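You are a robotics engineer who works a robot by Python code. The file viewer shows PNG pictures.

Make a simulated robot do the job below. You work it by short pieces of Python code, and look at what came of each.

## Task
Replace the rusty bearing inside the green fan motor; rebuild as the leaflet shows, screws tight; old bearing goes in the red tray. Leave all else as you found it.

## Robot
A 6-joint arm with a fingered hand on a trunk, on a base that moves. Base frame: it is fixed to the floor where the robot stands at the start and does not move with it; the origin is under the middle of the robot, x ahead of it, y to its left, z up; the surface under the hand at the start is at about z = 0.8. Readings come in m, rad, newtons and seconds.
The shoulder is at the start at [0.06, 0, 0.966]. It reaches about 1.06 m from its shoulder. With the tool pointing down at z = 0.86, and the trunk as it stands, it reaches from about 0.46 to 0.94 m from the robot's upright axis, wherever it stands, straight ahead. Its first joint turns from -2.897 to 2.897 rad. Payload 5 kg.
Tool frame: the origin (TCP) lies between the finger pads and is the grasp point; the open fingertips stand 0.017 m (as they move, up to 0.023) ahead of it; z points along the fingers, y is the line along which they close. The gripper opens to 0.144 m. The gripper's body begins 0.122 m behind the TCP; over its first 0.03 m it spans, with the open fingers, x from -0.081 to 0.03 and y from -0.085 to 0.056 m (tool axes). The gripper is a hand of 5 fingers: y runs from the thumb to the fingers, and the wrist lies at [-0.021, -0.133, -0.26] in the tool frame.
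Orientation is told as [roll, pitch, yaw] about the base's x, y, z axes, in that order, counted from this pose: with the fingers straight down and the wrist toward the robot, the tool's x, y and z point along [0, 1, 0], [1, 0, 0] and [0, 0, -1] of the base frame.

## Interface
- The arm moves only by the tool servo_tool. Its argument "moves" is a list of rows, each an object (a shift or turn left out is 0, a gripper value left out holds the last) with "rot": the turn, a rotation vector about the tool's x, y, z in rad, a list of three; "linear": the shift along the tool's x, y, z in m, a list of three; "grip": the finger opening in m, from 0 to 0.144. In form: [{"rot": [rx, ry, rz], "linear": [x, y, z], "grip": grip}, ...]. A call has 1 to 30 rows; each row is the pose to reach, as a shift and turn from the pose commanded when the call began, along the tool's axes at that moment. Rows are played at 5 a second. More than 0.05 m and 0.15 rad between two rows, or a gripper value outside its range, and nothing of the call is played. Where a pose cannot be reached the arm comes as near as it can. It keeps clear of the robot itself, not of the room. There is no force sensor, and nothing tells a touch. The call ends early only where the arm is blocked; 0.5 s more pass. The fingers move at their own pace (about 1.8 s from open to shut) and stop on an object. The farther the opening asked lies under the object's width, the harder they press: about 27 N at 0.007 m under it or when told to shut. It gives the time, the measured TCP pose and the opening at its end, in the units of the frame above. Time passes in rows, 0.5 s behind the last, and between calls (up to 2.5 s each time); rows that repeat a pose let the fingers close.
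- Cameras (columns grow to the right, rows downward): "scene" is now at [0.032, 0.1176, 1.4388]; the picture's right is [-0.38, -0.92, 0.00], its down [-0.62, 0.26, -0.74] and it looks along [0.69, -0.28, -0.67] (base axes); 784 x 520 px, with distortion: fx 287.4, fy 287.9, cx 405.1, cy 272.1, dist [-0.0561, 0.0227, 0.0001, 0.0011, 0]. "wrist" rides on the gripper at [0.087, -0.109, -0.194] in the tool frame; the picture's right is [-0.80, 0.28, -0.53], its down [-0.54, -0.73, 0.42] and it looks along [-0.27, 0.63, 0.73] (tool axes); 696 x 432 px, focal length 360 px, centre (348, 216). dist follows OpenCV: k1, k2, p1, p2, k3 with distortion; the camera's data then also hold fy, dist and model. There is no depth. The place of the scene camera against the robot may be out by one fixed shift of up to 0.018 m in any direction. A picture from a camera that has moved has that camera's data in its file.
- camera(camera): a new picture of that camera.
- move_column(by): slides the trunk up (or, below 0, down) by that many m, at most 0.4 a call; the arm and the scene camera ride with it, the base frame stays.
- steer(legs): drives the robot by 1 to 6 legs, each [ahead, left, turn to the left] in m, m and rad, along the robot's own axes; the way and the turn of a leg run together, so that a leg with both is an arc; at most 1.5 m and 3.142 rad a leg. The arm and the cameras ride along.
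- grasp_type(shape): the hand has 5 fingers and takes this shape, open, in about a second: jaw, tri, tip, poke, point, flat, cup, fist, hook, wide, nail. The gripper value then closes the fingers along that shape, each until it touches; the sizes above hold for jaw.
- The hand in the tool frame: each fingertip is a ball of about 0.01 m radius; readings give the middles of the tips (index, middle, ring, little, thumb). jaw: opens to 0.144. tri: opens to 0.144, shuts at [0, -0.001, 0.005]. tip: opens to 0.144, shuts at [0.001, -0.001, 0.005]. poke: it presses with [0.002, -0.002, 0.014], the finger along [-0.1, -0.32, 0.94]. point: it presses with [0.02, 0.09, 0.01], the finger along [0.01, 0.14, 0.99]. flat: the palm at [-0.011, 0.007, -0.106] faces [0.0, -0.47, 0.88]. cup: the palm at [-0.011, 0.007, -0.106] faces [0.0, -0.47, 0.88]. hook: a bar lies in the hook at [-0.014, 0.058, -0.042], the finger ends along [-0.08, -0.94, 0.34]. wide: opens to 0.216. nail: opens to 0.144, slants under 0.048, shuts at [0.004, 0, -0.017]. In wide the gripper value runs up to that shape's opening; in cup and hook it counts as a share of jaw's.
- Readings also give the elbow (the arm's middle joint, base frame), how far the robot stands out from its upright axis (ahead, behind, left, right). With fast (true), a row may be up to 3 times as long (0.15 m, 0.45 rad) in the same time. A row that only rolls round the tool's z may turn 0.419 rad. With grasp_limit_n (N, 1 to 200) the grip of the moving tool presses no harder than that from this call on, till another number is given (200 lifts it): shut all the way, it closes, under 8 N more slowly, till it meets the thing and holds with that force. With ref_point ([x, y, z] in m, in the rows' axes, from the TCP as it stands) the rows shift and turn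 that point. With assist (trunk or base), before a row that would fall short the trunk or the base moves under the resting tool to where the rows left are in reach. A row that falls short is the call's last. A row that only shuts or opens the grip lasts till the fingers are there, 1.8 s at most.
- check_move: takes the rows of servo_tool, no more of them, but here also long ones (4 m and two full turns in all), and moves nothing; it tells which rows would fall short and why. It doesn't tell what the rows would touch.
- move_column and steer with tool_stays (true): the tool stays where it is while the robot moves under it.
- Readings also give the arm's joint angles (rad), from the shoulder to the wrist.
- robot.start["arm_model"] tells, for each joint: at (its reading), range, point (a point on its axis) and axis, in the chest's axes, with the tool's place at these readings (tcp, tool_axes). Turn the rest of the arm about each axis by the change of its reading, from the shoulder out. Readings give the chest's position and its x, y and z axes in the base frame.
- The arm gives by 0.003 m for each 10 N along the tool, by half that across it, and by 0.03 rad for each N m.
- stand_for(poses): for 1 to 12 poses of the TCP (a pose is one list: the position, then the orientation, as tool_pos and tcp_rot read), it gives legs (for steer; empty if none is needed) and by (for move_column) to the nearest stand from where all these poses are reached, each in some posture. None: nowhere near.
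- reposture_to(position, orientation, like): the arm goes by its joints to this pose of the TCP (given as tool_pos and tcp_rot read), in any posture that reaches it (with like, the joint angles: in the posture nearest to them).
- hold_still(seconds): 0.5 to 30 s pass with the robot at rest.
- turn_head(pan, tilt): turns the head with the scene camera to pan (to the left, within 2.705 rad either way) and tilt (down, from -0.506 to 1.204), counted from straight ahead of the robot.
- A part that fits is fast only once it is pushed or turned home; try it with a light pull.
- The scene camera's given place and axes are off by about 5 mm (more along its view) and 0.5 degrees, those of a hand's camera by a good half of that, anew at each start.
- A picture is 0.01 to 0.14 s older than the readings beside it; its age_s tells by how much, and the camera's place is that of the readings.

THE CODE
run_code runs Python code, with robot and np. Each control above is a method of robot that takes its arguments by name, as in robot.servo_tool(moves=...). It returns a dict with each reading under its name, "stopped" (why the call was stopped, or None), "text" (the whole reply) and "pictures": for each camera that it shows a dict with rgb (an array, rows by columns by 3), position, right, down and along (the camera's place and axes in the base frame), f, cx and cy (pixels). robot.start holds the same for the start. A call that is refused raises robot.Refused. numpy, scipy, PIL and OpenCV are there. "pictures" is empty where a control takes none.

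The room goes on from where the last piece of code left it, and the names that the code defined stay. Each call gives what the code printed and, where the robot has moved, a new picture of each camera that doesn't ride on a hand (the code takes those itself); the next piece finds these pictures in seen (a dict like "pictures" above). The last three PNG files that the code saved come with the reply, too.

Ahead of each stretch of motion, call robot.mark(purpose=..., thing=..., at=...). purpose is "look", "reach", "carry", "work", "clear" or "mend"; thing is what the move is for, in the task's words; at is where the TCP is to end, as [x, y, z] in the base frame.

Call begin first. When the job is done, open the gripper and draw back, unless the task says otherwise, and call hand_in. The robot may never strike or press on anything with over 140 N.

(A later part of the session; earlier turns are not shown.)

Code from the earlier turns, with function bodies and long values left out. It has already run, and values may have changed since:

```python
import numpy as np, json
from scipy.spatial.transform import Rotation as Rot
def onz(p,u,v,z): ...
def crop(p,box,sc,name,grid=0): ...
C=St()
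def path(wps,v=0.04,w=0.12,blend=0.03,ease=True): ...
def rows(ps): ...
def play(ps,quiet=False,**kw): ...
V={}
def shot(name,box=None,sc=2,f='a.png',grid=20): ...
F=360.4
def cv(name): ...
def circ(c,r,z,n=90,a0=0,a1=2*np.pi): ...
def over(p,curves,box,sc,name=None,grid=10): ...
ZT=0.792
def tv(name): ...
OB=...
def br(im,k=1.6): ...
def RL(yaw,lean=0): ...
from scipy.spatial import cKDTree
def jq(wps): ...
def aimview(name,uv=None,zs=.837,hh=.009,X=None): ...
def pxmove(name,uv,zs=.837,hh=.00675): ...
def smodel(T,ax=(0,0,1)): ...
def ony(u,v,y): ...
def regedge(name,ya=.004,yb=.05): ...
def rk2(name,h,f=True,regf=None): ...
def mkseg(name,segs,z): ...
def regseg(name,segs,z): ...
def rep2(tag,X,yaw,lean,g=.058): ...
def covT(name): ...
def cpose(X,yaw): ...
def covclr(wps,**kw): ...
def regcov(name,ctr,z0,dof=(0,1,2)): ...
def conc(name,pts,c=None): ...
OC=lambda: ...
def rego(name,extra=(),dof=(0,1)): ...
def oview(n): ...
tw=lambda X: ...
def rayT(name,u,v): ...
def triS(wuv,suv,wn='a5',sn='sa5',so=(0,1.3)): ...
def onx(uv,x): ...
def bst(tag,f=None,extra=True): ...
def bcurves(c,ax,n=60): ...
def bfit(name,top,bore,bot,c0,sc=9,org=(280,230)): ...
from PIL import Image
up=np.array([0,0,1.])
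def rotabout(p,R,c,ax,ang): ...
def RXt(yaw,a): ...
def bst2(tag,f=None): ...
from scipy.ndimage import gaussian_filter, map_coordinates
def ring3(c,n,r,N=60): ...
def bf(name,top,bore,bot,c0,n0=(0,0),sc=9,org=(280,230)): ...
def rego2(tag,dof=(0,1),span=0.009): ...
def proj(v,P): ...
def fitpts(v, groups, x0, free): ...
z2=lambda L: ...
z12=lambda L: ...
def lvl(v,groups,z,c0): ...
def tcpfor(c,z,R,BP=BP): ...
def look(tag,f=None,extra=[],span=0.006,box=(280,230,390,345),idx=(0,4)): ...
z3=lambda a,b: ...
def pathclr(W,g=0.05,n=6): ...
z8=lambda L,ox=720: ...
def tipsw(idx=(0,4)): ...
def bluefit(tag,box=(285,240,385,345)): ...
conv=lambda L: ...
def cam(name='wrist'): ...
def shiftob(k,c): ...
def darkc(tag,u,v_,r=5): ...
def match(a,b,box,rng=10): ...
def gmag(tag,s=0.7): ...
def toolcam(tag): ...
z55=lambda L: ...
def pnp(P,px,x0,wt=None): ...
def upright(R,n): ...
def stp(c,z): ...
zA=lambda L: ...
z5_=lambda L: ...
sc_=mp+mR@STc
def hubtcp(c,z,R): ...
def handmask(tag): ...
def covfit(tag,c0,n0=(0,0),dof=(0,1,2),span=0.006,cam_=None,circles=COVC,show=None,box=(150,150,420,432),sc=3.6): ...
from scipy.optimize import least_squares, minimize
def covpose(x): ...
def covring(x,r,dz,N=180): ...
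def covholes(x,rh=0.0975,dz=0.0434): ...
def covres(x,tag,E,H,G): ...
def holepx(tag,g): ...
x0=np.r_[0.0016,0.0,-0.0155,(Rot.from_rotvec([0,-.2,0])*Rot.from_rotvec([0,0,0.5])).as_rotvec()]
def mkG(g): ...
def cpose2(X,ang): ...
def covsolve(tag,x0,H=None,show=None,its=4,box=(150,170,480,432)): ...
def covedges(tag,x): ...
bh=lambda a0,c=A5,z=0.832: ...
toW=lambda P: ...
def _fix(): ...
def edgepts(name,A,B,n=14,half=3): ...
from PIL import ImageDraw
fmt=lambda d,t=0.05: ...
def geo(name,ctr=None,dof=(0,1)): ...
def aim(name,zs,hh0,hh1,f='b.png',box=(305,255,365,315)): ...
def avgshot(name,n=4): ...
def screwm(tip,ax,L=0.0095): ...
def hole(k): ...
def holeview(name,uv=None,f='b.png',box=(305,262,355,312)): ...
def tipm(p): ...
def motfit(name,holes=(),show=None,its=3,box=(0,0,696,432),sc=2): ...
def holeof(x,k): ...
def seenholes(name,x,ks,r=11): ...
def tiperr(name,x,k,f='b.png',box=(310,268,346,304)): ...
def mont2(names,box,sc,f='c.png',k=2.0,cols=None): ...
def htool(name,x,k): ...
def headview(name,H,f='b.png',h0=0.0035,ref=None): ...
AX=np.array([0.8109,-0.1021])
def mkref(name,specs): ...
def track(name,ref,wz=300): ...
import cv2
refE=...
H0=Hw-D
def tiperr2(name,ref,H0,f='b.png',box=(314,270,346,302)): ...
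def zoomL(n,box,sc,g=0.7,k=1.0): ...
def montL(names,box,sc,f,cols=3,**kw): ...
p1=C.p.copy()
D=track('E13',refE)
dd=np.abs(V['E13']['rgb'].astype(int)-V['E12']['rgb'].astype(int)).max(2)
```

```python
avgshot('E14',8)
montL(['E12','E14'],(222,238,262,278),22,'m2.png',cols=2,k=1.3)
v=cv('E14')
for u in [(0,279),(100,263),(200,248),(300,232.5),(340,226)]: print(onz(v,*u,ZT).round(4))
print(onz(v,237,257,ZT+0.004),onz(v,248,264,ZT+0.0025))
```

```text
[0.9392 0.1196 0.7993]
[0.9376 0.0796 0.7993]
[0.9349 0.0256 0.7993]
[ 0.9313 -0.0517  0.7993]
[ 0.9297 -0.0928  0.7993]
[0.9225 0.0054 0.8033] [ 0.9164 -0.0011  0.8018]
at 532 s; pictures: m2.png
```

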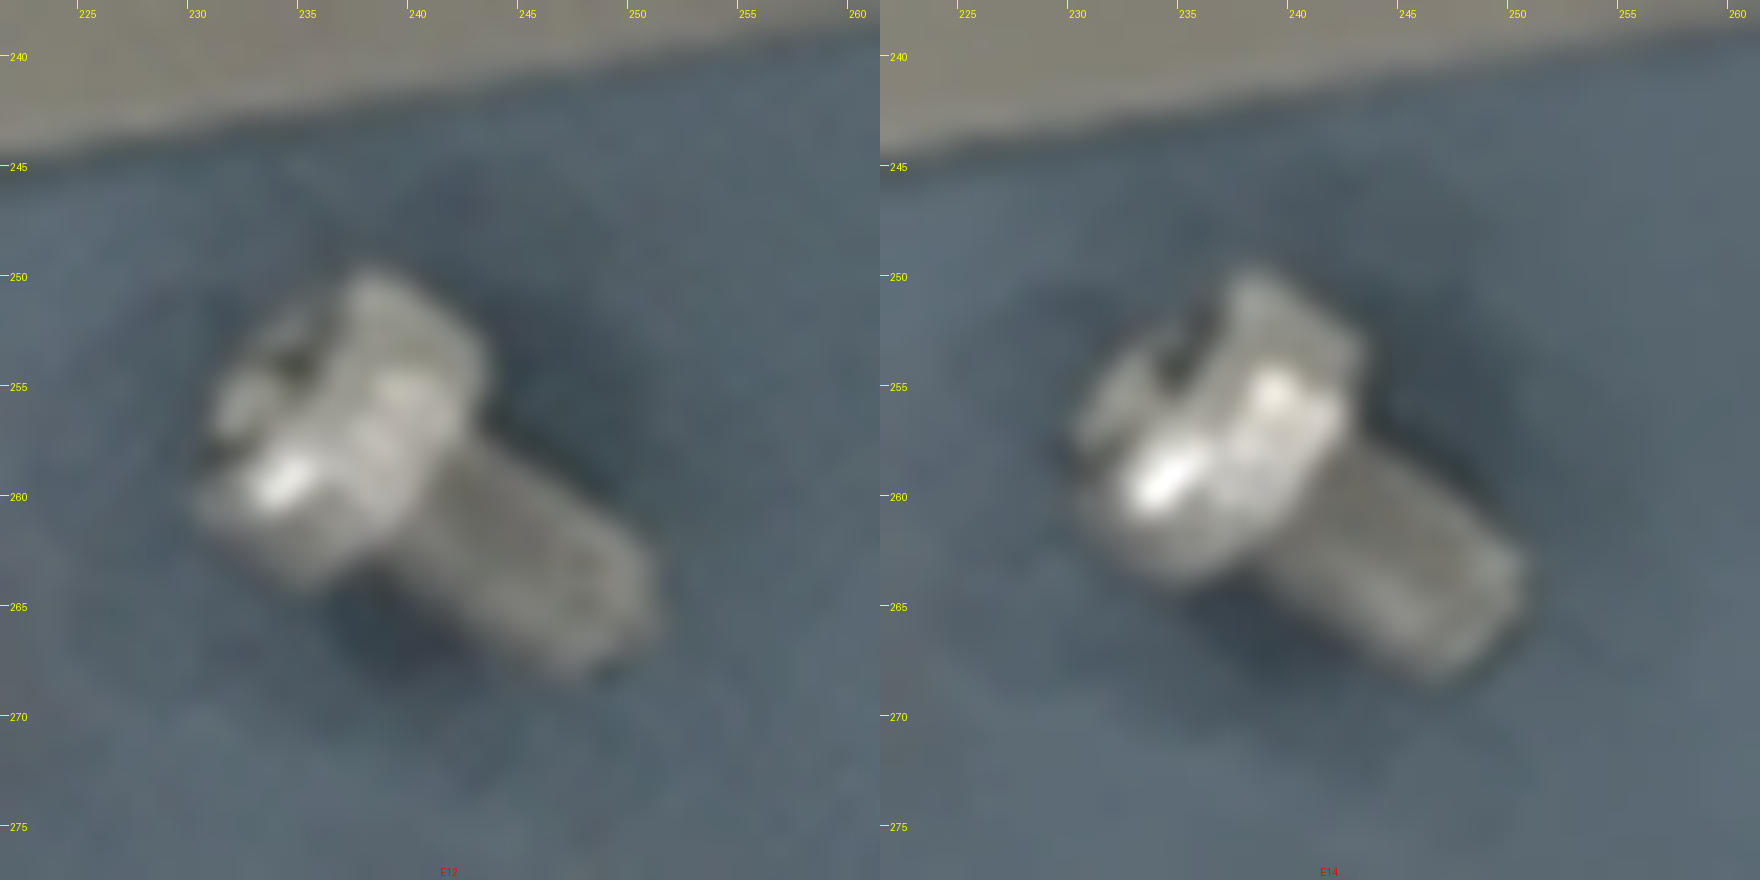

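View /workdir/runs/start0/m2.png

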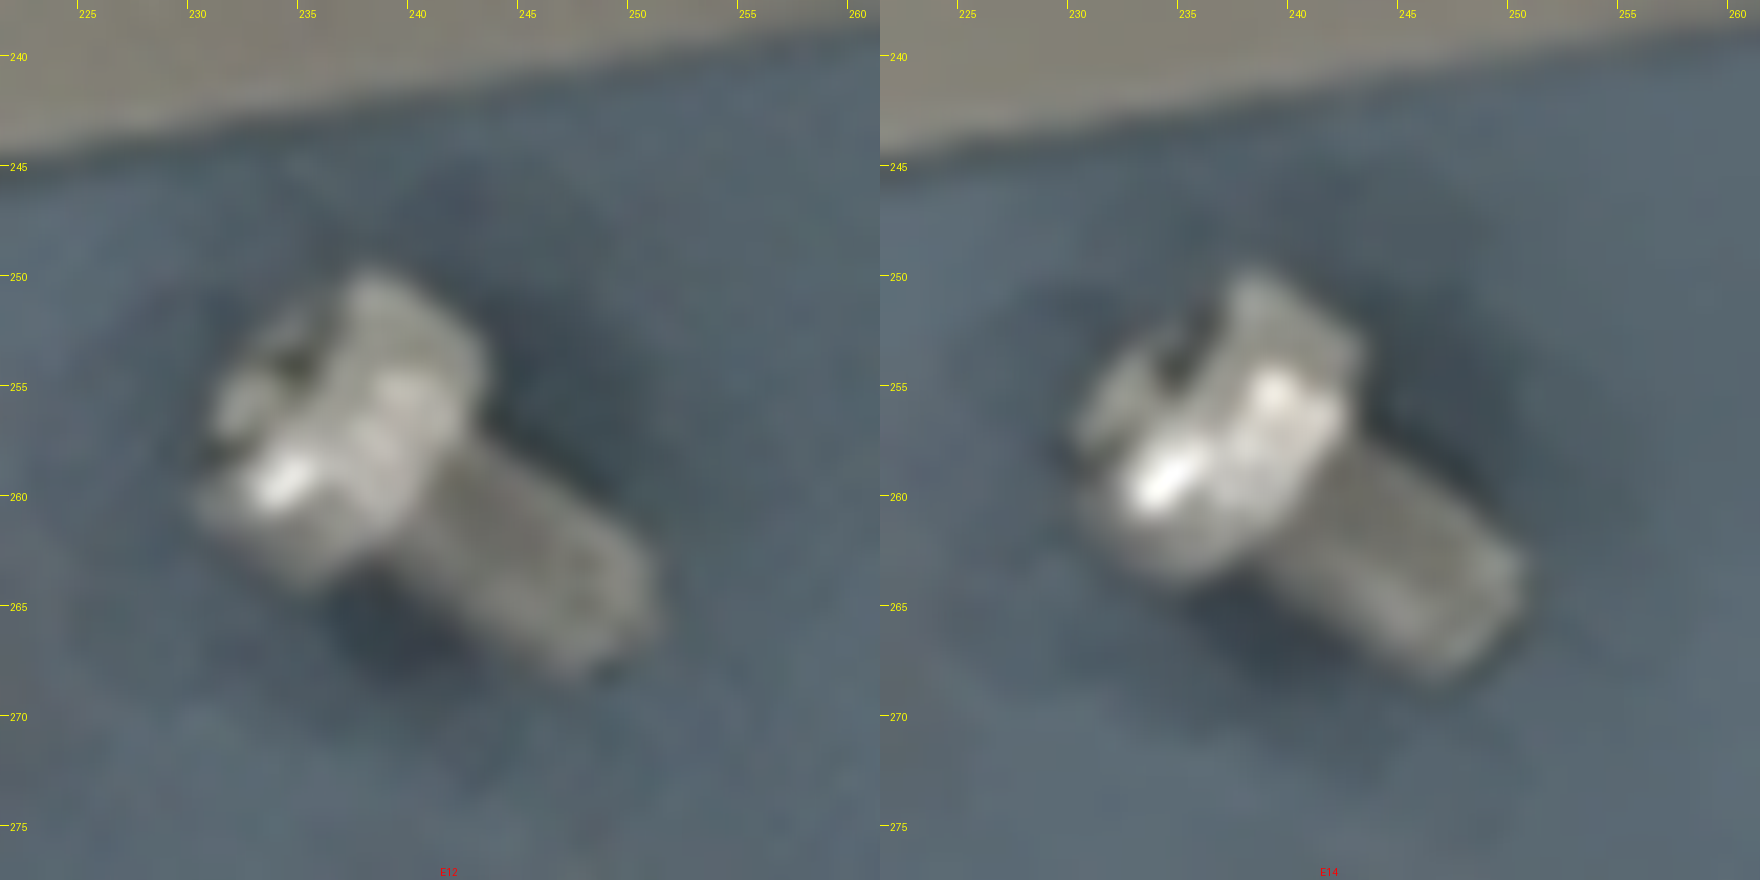

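```python
def screw_sil(v,U,ax,rh,hh,rs,L,box,ss=6):
    """U: centre of head underside, ax: unit vector from head to tip; returns antialiased mask"""
    W_,H_=(box[2]-box[0])*ss,(box[3]-box[1])*ss; m=np.zeros((H_,W_),np.uint8)
    for A,B,r in ((U,U-ax*hh,rh),(U,U+ax*L,rs)):
        P=np.vstack([ring3(A,ax,r,32),ring3(B,ax,r*(0.93 if r==rh else 0.95),32)]); uv=(proj(v,P)+.5-box[:2])*ss-.5
        cv2.fillConvexPoly(m,cv2.convexHull((uv*16).round().astype(np.int32)),255,shift=4)
    return cv2.resize(m,(box[2]-box[0],box[3]-box[1]),interpolation=cv2.INTER_AREA)/255.
v=cv('E14'); box=np.array([222,243,260,275]); im=v['rgb'][box[1]:box[3],box[0]:box[2]].astype(float)
sig=(im[...,0]-im[...,2])/(im.sum(2)/3); bg=np.median(sig[-4:]); fg=np.median(sig[18:22,21:25]); a=np.clip((sig-bg)/(fg-bg),0,1); a[:4]=0
print(bg,fg)
def mk(x):
    ax=np.array([np.cos(x[2])*np.cos(x[3]),np.sin(x[2])*np.cos(x[3]),-np.sin(x[3])]); return np.array([x[0],x[1],ZT+x[4]*np.cos(x[3])]),ax
def cost(y):
    x=x0+y*sc_; U,ax=mk(x); m=gaussian_filter(screw_sil(v,U,ax,*x[4:8],box),0.7); return ((m-a)**2).sum()
sc_=np.array([1e-3,1e-3,.1,.1,3e-4,5e-4,3e-4,1e-3])
for pit in (0,0.22):
    x0=np.array([0.9215,0.0042,-2.3,pit,0.0047,0.005,0.0025,0.010]); sc_[3]=1e-9; y=np.zeros(8)
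    for it in range(4): o=minimize(cost,y,method='Nelder-Mead',options=dict(initial_simplex=np.vstack([y,y+np.eye(8)*(1 if it<2 else .4)]),maxfev=1500,xatol=.01,fatol=1e-3)); y=o.x
    x=x0+y*sc_; print(pit,x.round(4),round(o.fun,2))
U,ax=mk(x); SL=x.copy()
br(over(v,[ring3(U,ax,x[4],24),ring3(U-ax*x[5],ax,x[4],24),ring3(U+ax*x[7],ax,x[6],16)],tuple(box),24,None,5),1.8).save('m3.png')
```

```text
-0.34 0.0736889692585895
0 [ 0.9206  0.0045 -2.4814  0.      0.0048  0.0051  0.0027  0.008 ] 6.42
0.22 [ 0.9212  0.0048 -2.3782  0.22    0.0048  0.0036  0.0027  0.0086] 4.98
at 532 s; pictures: m3.png
```

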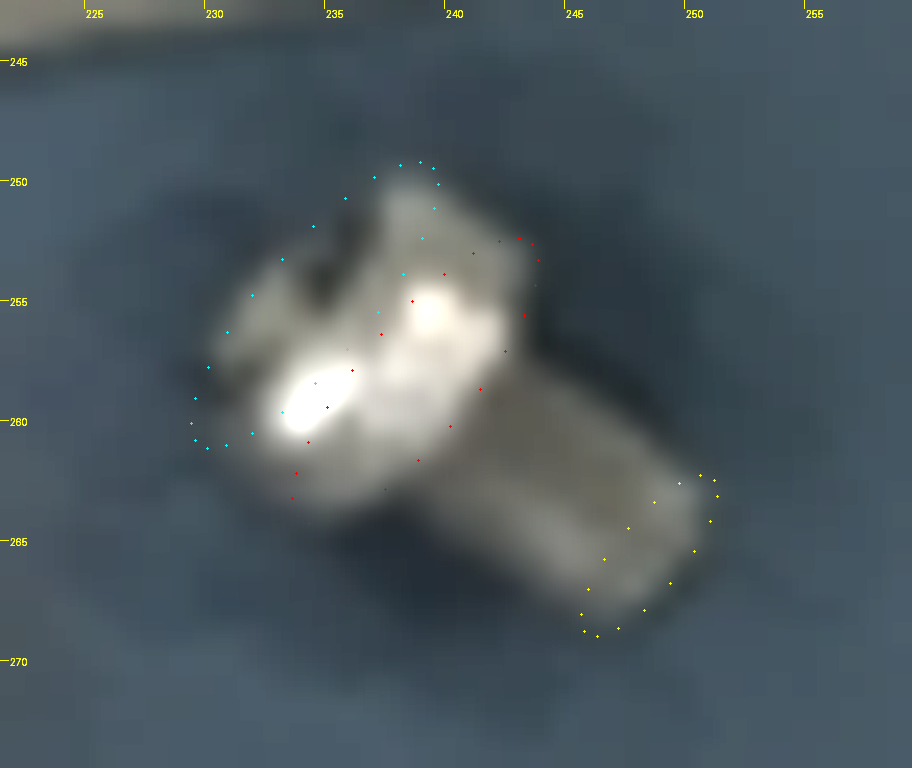

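```python
Wl=OB['wall']; m=(abs(Wl[:,1]+0.03)<0.06)&(Wl[:,2]<1.0); print(Wl[m].min(0),Wl[m].max(0))
def nailhand(d=0.04):
    s=[([0.004,d/2,-0.0165],0.0105),([0.003,-d/2,-0.018],0.0105),([0.006,d/2+0.016,-0.036],0.011),([0.008,0.046,-0.064],0.012),([0.011,0.042,-0.108],0.018),
       ([0.002,-d/2-0.018,-0.038],0.013),([0.002,-0.05,-0.068],0.018),([0.003,-0.05,-0.1],0.026),([0.003,-0.05,-0.128],0.028)]
    for x,dz in ((-0.015,0.0),(-0.039,-0.008),(-0.059,-0.016)):
        s+=[([x,0.04,-0.11+dz*.5],0.018),([x,0.04,-0.068+dz],0.012),([x+0.002,0.012,-0.06+dz],0.011),([x+0.004,-0.004,-0.083+dz],0.01)]
    for x in(-.06,-.035,-.01,.012):
        for t in np.linspace(0,1,5): s.append(([x*(.7+.3*t)-.006*(1-t),-.065+t*.103,-.165+t*.055],.021))
    s+=[([-.021,-.091,-.204],.04),([-.021,-.112,-.232],.043),([-.021,-.133,-.26],.052),([.092,-.118,-.204],.024),([.055,-.11,-.21],.016),([.025,-.105,-.21],.016)]
    return np.array([a for a,b in s]),np.array([b for a,b in s])
Q_,r_=nailhand(0.038); v=tv('E14')
im=crop(V['E14'],(280,80,696,432),3,None,20); d_=ImageDraw.Draw(im)
for q,r in list(zip(Q_,r_))[:21]:
    u=(proj(v,q)[0]+.5-[280,80])*3; z=(q-v['position'])@v['along']; rp=r/z*F*3; d_.ellipse([u[0]-rp,u[1]-rp,u[0]+rp,u[1]+rp],outline=(255,0,0))
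br(im,1.5).save('m4.png')
OB['dome']=np.vstack([circ(AX,r,z,160) for r,z in((0.1067,0.828),(0.1067,0.8387),(0.097,0.8387),(0.0862,0.84),(0.0862,0.8486),(0.077,0.8544),(0.068,0.8602),(0.058,0.864),(0.048,0.867),(0.038,0.869),(0.0272,0.8804))])
KDa={k:cKDTree(v_) for k,v_ in OB.items() if k not in('coverP','stator','rotor','rack')}
def nclr(p,R,d=0.04,t=0.03,skip0=0):
    Q,r=nailhand(d); W=p+Q@R.T; out={}
    for k,tr in KDa.items():
        c=tr.query(W)[0]-r; i=int(np.argmin(c))
        if c[i]<t: out[k]=(round(c[i],3),i)
    c=(W[:,2]-r-ZT)[2:]; out['table']=(round(c.min(),3),int(np.argmin(c))+2)
    return out
def RLT(yaw,lean,tx): return RL(yaw,lean)@Rot.from_rotvec([tx,0,0]).as_matrix()
Hc=np.array([0.9225,0.0060,ZT+0.0046]); CG=np.array([0.0035,-0.0003,-0.0085])
for yaw,lean,tx in [(-0.87,0,0),(-0.87,0,0.1),(-0.87,0,-0.1),(-0.87,-0.08,-0.1),(-0.87,-0.15,-0.1),(-1.0,-0.05,-0.1)]:
    R_=RLT(yaw,lean,tx); p_=Hc-R_@CG; print(yaw,lean,tx,nclr(p_,R_,0.038),(R_@[0,1,0]).round(2))
```

```text
[ 0.9758 -0.08    0.8   ] [0.98  0.025 0.98 ]
-0.87 0 0 {'wall': (0.004, 40), 'dome': (0.013, 19), 'table': (0.021, 2)} [ 0.64 -0.76  0.  ]
-0.87 0 0.1 {'wall': (-0.002, 40), 'dome': (0.012, 19), 'table': (0.017, 2)} [ 0.64 -0.76 -0.1 ]
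-0.87 0 -0.1 {'wall': (0.012, 40), 'dome': (0.014, 19), 'table': (0.017, 5)} [ 0.64 -0.76  0.1 ]
-0.87 -0.08 -0.1 {'wall': (0.018, 40), 'dome': (0.007, 19), 'table': (0.017, 5)} [ 0.64 -0.77  0.1 ]
-0.87 -0.15 -0.1 {'wall': (0.021, 3), 'dome': (0.0, 19), 'table': (0.017, 5)} [ 0.63 -0.77  0.1 ]
-1.0 -0.05 -0.1 {'wall': (0.018, 40), 'dome': (0.01, 19), 'table': (0.017, 5)} [ 0.53 -0.84  0.1 ]
at 532 s; pictures: m4.png
```

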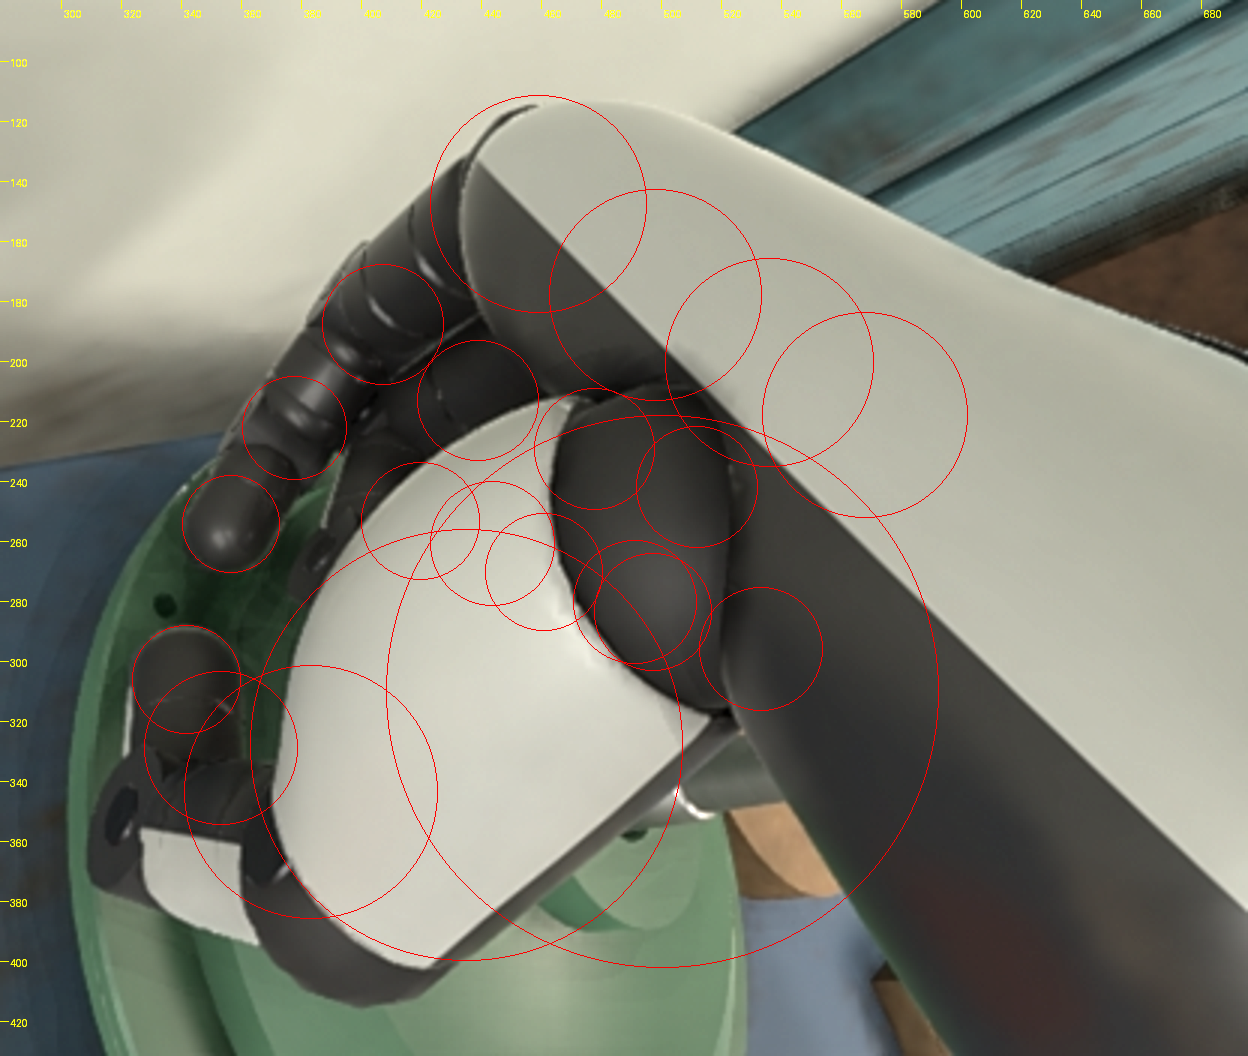

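```python
print(C.last['fingertips'])
def nailhand(d=0.04):
    s=[([0.004,d/2,-0.0165],0.0105),([0.003,-d/2,-0.018],0.0105),([0.006,d/2+0.016,-0.036],0.011),([0.008,0.046,-0.064],0.012),([0.011,0.042,-0.108],0.018),
       ([0.003,-d/2-0.012,-0.026],0.0115),([0.003,-d/2-0.03,-0.038],0.014),([0.003,-0.052,-0.075],0.022),([0.003,-0.05,-0.11],0.028)]
    for x,dz,r in ((-0.016,0.0,0.0105),(-0.039,-0.009,0.0105),(-0.059,-0.02,0.01)):
        s+=[([x,0.04,-0.1+dz*.5],0.017),([x,0.027,-0.062+dz],r),([x,0.011,-0.037+dz],r),([x+0.002,-0.01,-0.058+dz*.8],r)]
    for x in(-.06,-.035,-.01,.012):
        for t in np.linspace(0,1,5): s.append(([x*(.7+.3*t)-.006*(1-t),-.065+t*.103,-.165+t*.055],.021 if (x<0.01 or t<1) else 0.019))
    s+=[([-.021,-.091,-.204],.04),([-.021,-.112,-.232],.043),([-.021,-.133,-.26],.052),([.092,-.118,-.204],.024),([.055,-.11,-.21],.016),([.025,-.105,-.21],.016)]
    return np.array([a for a,b in s]),np.array([b for a,b in s])
res=[]
for yaw in np.arange(-1.1,-0.45,0.1):
    for lean in np.arange(-0.04,0.25,0.04):
        for tx in (-0.08,-0.13):
            R_=RLT(yaw,lean,tx); p_=Hc-R_@CG; c=nclr(p_,R_,0.036,t=1); res.append((round(min(c['wall'][0],c['dome'][0]),4),round(yaw,2),round(lean,2),tx,c['wall'],c['dome']))
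for r in sorted(res,reverse=True)[:14]: print(r)
print([r for r in res if abs(r[1]+0.8)<0.01 and r[3]==-0.13])
```

```text
[[0.0039, 0.0195, -0.0162], [-0.0116, -0.0051, -0.067], [-0.0353, -0.0106, -0.0787], [-0.0513, -0.0122, -0.0878], [0.0035, -0.0194, -0.0181]]
(0.006, -0.5, 0.08, -0.13, (0.006, 3), (0.006, 15))
(0.005, -0.5, 0.12, -0.13, (0.005, 4), (0.008, 15))
(0.005, -0.6, 0.12, -0.13, (0.005, 4), (0.006, 15))
(0.005, -0.7, 0.12, -0.13, (0.005, 4), (0.005, 15))
(0.004, -0.5, 0.04, -0.08, (0.004, 4), (0.004, 15))
(0.004, -0.5, 0.04, -0.13, (0.008, 3), (0.004, 15))
(0.004, -0.6, 0.08, -0.13, (0.008, 4), (0.004, 15))
(0.004, -0.8, 0.12, -0.13, (0.005, 4), (0.004, 15))
(0.004, -1.1, 0.12, -0.13, (0.008, 40), (0.004, 15))
(0.003, -0.5, 0.16, -0.13, (0.003, 4), (0.01, 15))
(0.003, -0.5, 0.08, -0.08, (0.003, 4), (0.006, 15))
(0.003, -0.6, 0.08, -0.08, (0.003, 4), (0.004, 15))
(0.003, -0.8, 0.16, -0.13, (0.003, 4), (0.006, 15))
(0.003, -0.9, 0.12, -0.13, (0.006, 4), (0.003, 15))
[(-0.005, -0.8, -0.04, -0.13, (0.016, 3), (-0.005, 15)), (-0.003, -0.8, 0.0, -0.13, (0.014, 3), (-0.003, 15)), (-0.001, -0.8, 0.04, -0.13, (0.011, 4), (-0.001, 15)), (0.001, -0.8, 0.08, -0.13, (0.008, 4), (0.001, 15)), (0.004, -0.8, 0.12, -0.13, (0.005, 4), (0.004, 15)), (0.003, -0.8, 0.16, -0.13, (0.003, 4), (0.006, 15)), (-0.0, -0.8, 0.2, -0.13, (-0.0, 4), (0.008, 15)), (-0.004, -0.8, 0.24, -0.13, (-0.004, 4), (0.011, 15))]
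at 532 s; pictures: none, as the robot has not moved
```

```python
Rf=RLT(-0.77,0.12,-0.12); CG=np.array([0.0036,-0.0003,-0.0085]); pf=Hc-Rf@CG; print(pf,nclr(pf,Rf,0.038))
robot.mark(purpose='mend',thing='fallen screw',at=pf.round(4).tolist())
wps=[(C.p+[0.004,0.004,0.016],C.R,0.017),(pf+[-0.004,-0.002,0.045],Rf,0.017),(pf+up*0.013,Rf,0.017)]
for p_,R_,g in path(wps,0.018,0.06,0.012): print(p_.round(3),nclr(p_,R_,0.038,t=0.012))
print(robot.check_move(moves=rows(path(wps+[(pf,Rf,0.017)],0.018,0.06,0.012)))['text'])
```

```text
[0.9203 0.0018 0.796 ] {'wall': (0.004, 4), 'dome': (0.004, 15), 'table': (0.007, 5)}
[ 0.88  -0.036  0.846] {'dome': (0.011, 0), 'table': (0.062, 5)}
[ 0.887 -0.028  0.852] {'table': (0.066, 5)}
[ 0.898 -0.017  0.848] {'table': (0.061, 5)}
[ 0.91  -0.006  0.843] {'table': (0.055, 5)}
[ 0.917 -0.     0.833] {'wall': (0.007, 4), 'table': (0.044, 5)}
[0.919 0.001 0.817] {'wall': (0.005, 4), 'table': (0.028, 5)}
[0.92  0.002 0.809] {'wall': (0.003, 4), 'table': (0.02, 5)}
every row is in reach
fingertips at the last pose, as now bent (base frame): [[0.937, -0.006, 0.815], [0.908, 0.008, 0.864], [0.888, -0.004, 0.878], [0.876, -0.012, 0.889], [0.908, 0.02, 0.812]]
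at 532 s; pictures: scene
```

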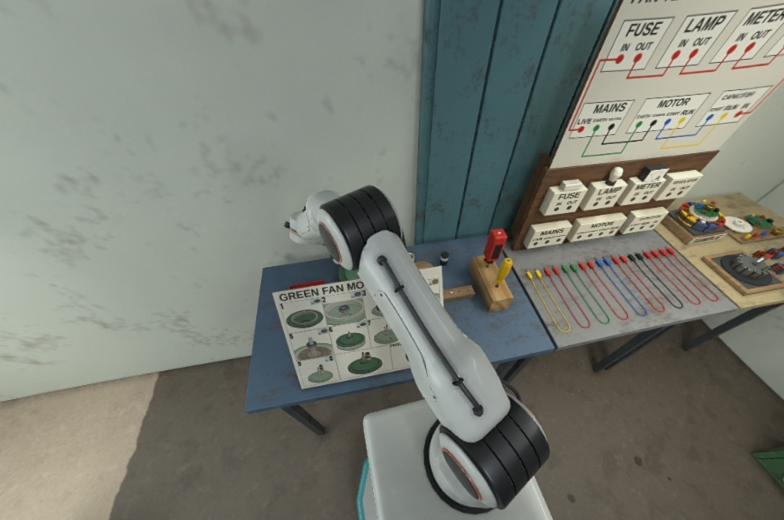

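```python
wps[-1]=(pf+up*0.015,Rf,0.017)
play(path(wps,0.018,0.06,0.012))
shot('F0',f='a.png'); tipsw()
def lyview(name,U,ax,f,box=(305,258,365,312),sc=16):
    v=cv(name); G=v['tp']+v['tR']@CG
    br(over(v,[np.vstack([ring3(U,ax,0.0045,20),ring3(U-ax*0.0042,ax,0.0045,20),ring3(U+ax*0.008,ax,0.0025,12)]),np.r_[G[:2],ZT+0.0046]],box,sc,None,5),1.9).save(f); print('cage',G.round(4))
lyview('F0',U,ax,'g0.png')
```

```text
t 533.8 pos [0.9206 0.0011 0.8126] rot [-0.125, -0.117, -0.759] w 0.0158 err mm [ 0.3 -0.7  1.6] mrad [-1.5  4.4 -3.9] 
tips [[937.4, -6.7, 830.4], [909.1, 19.9, 827.7]] tool [[3.9, 19.5, -16.2], [3.5, -19.4, -18.1]]
cage [0.9225 0.005  0.8199]
at 534 s; pictures: scene, a.png, g0.png
```

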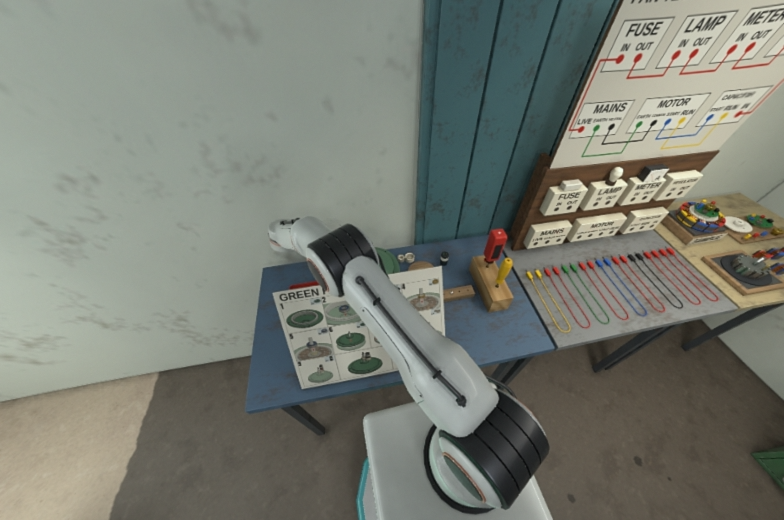

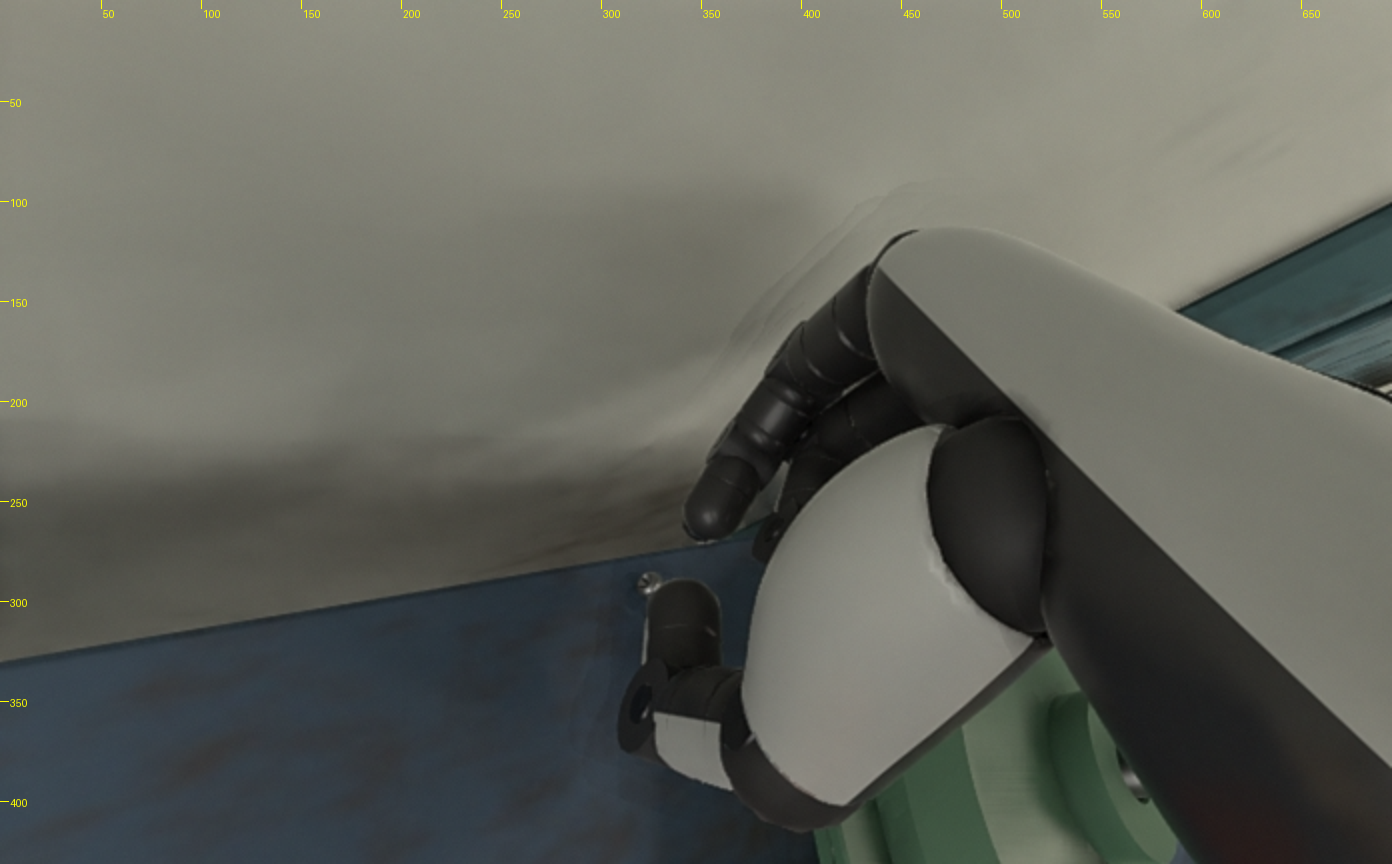

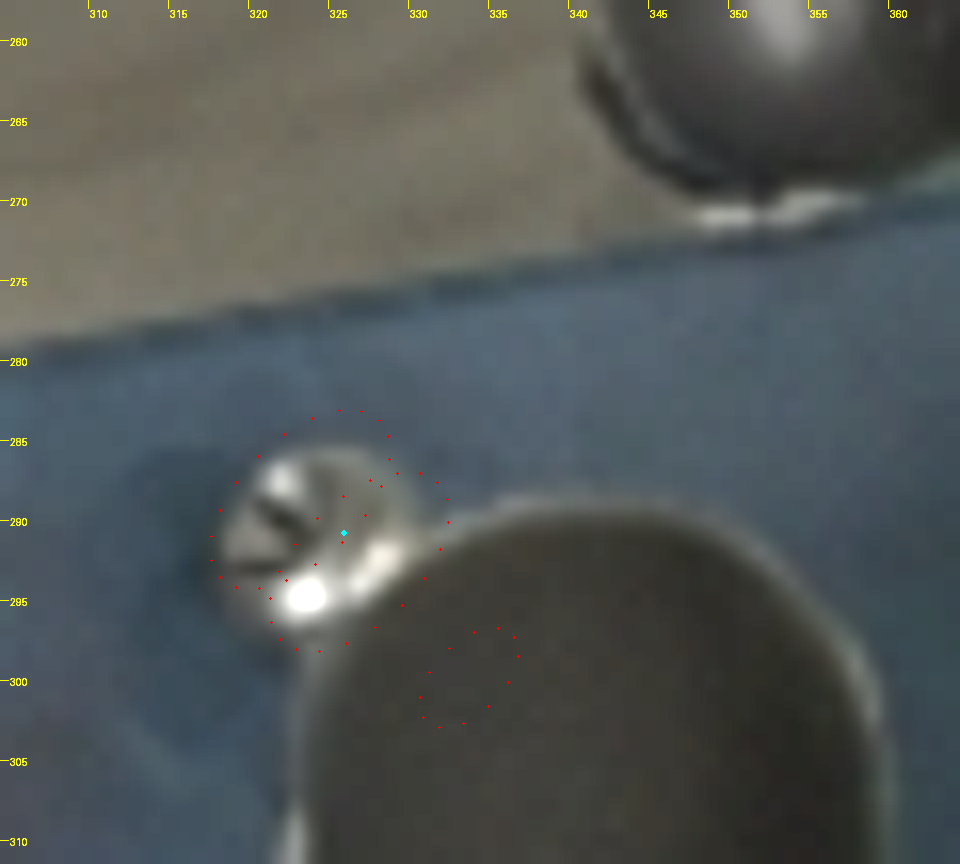

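```python
v=cv('F0'); Hh=onz(v,324.3,291.6,ZT+0.0042); G=v['tp']+v['tR']@CG; d=Hh-G; print(Hh,d*1000)
p1=C.p+d
play([(p1+up*0.011,C.R,0.017),(p1+up*0.007,C.R,0.017),(p1+up*0.0035,C.R,0.017)])
shot('F1',f='a.png'); tipsw()
U2=Hh+ax*0.002
lyview('F1',U2,ax,'g1.png')
```

```text
[0.9223 0.0063 0.8035] [ -0.1709   1.2953 -16.4424]
t 534.8 pos [0.9217 0.0031 0.8012] rot [-0.123, -0.119, -0.759] w 0.0158 err mm [1.6 0.  3.2] mrad [-1.5  1.6 -3.7] 
tips [[938.4, -4.7, 819.0], [910.1, 21.9, 816.3]] tool [[3.9, 19.5, -16.2], [3.5, -19.4, -18.1]]
cage [0.9234 0.0064 0.8087]
at 535 s; pictures: scene, a.png, g1.png
```

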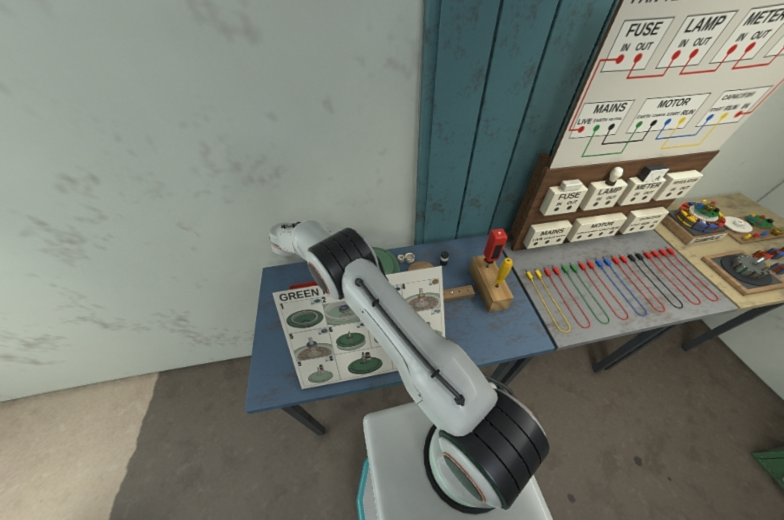

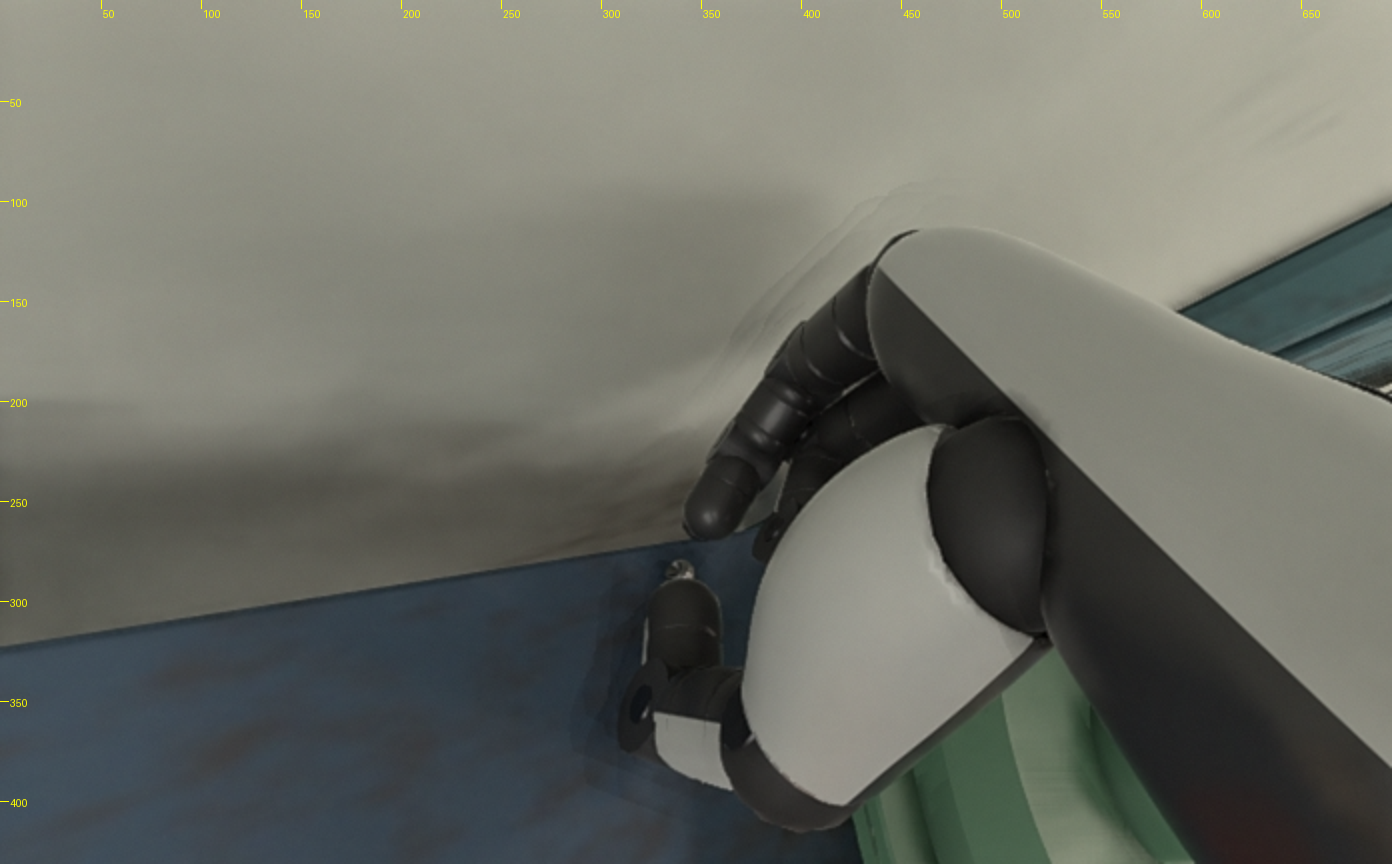

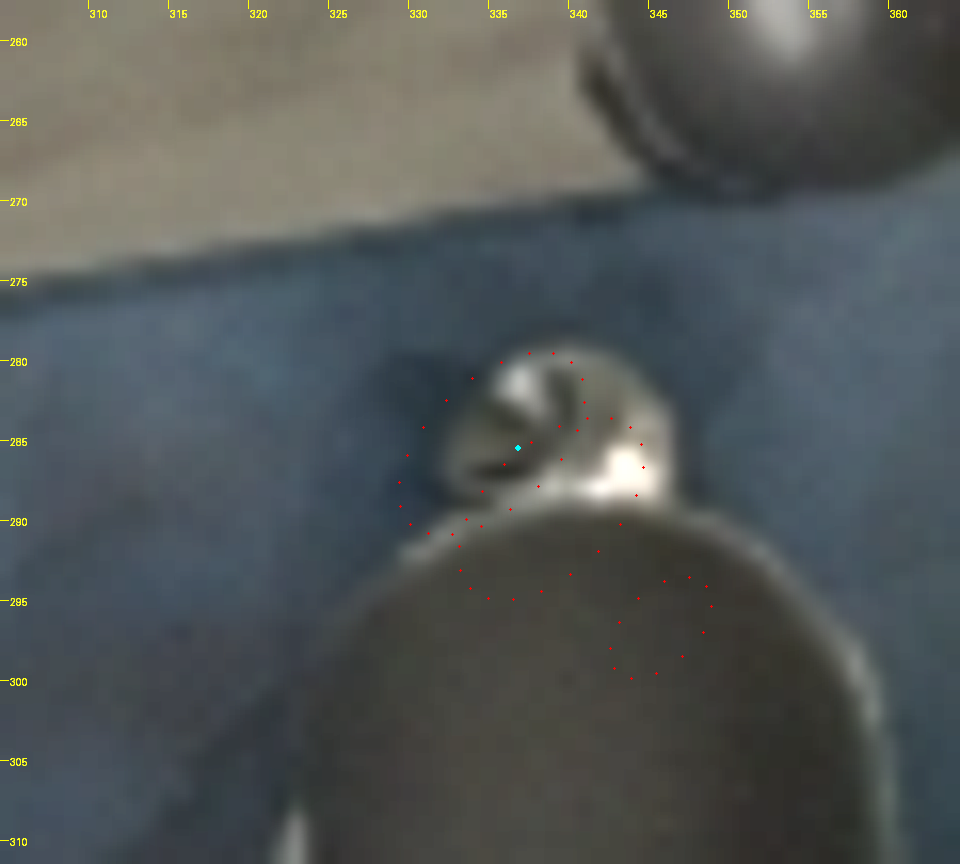

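```python
p1=C.p+np.r_[-0.0005,0.0005,0]
play([(p1-up*0.002,C.R,0.017),(p1-up*0.0035,C.R,0.017)])
shot('F2',f=None); tipsw()
lyview('F2',U2,ax,'g2.png'); print(proj(tv('F2'),CG))
montL(['F1','F2'],(400,300,620,432),4,'g3.png',cols=2,k=1.3)
```

```text
t 535.5 pos [0.9196 0.003  0.7985] rot [-0.123, -0.119, -0.759] w 0.0158 err mm [ 0.  -0.6  4. ] mrad [-1.5  1.6 -3.7] 
tips [[936.3, -4.8, 816.3], [908.0, 21.8, 813.6]] tool [[3.9, 19.5, -16.2], [3.5, -19.4, -18.1]]
cage [0.9212 0.007  0.805 ]
[[341.7548 283.0752]]
at 535 s; pictures: scene, g2.png, g3.png
```

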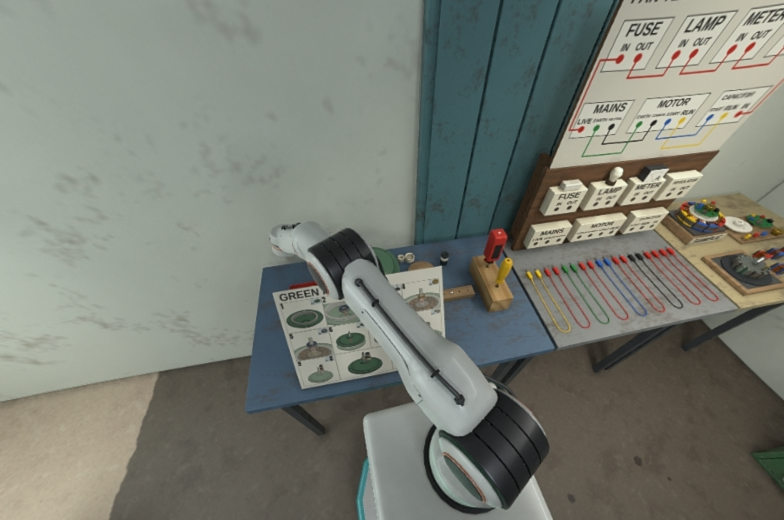

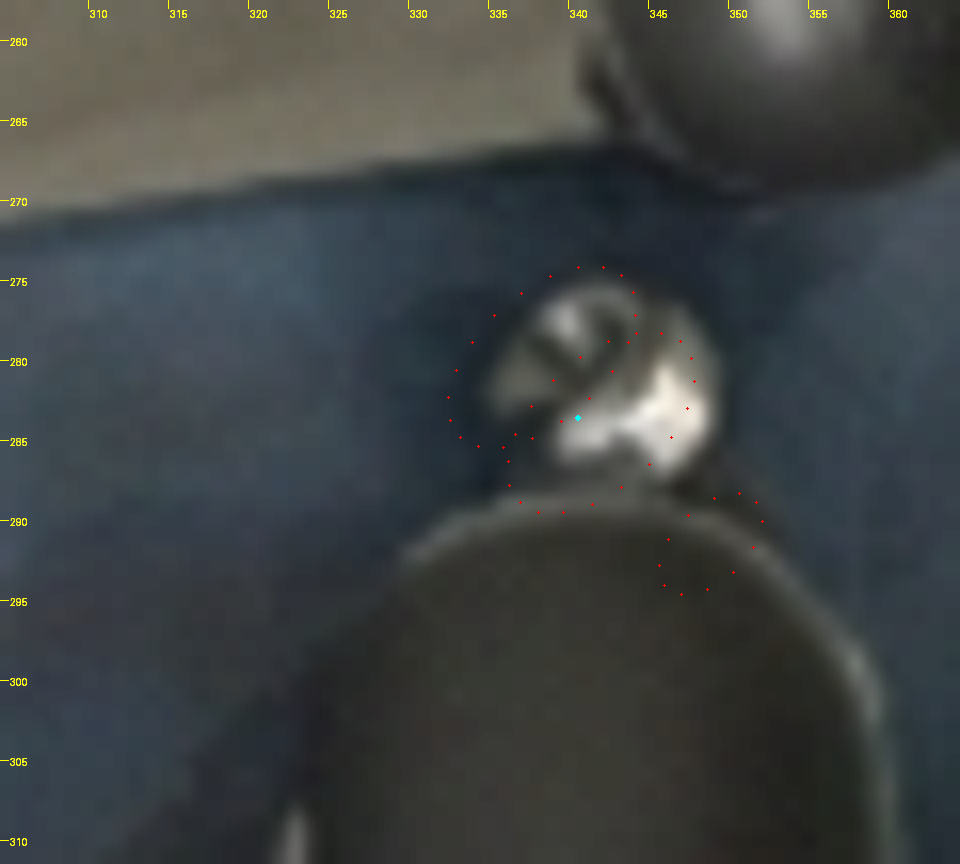

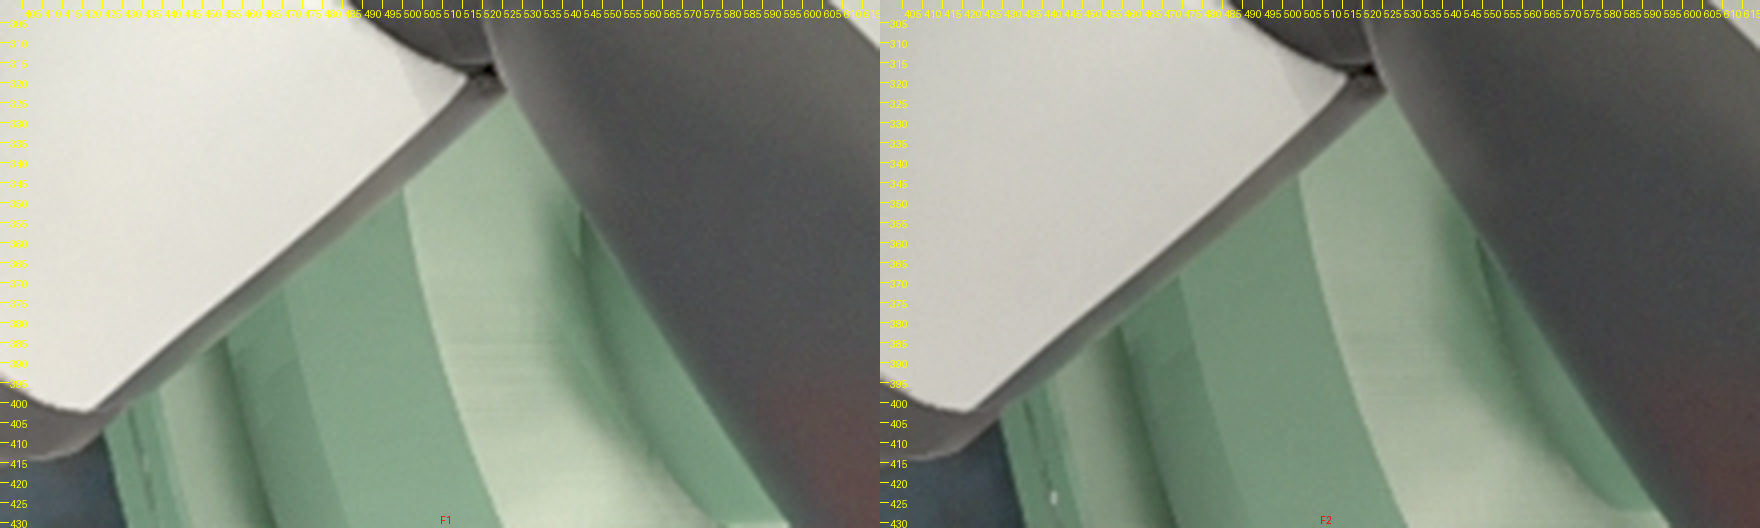

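```python
p1=C.p+np.r_[0.0002,-0.0002,-0.0008]
play([(p1,C.R,0.017)]+[(p1,C.R,0.0)]*4,grasp_limit_n=5)
shot('F3',f='a.png'); tipsw()
montL(['F2','F3'],(315,258,375,312),15,'g4.png',cols=2,k=1.6)
```

```text
t 537.4 pos [0.9204 0.0023 0.7966] rot [-0.123, -0.119, -0.759] w 0.003 err mm [ 0.6 -1.1  2.9] mrad [-1.5  1.6 -3.7] 
tips [[931.3, 1.2, 812.8], [912.7, 16.7, 813.4]] tool [[4.8, 10.6, -15.8], [2.9, -13.4, -19.0]]
at 537 s; pictures: scene, a.png, g4.png
```

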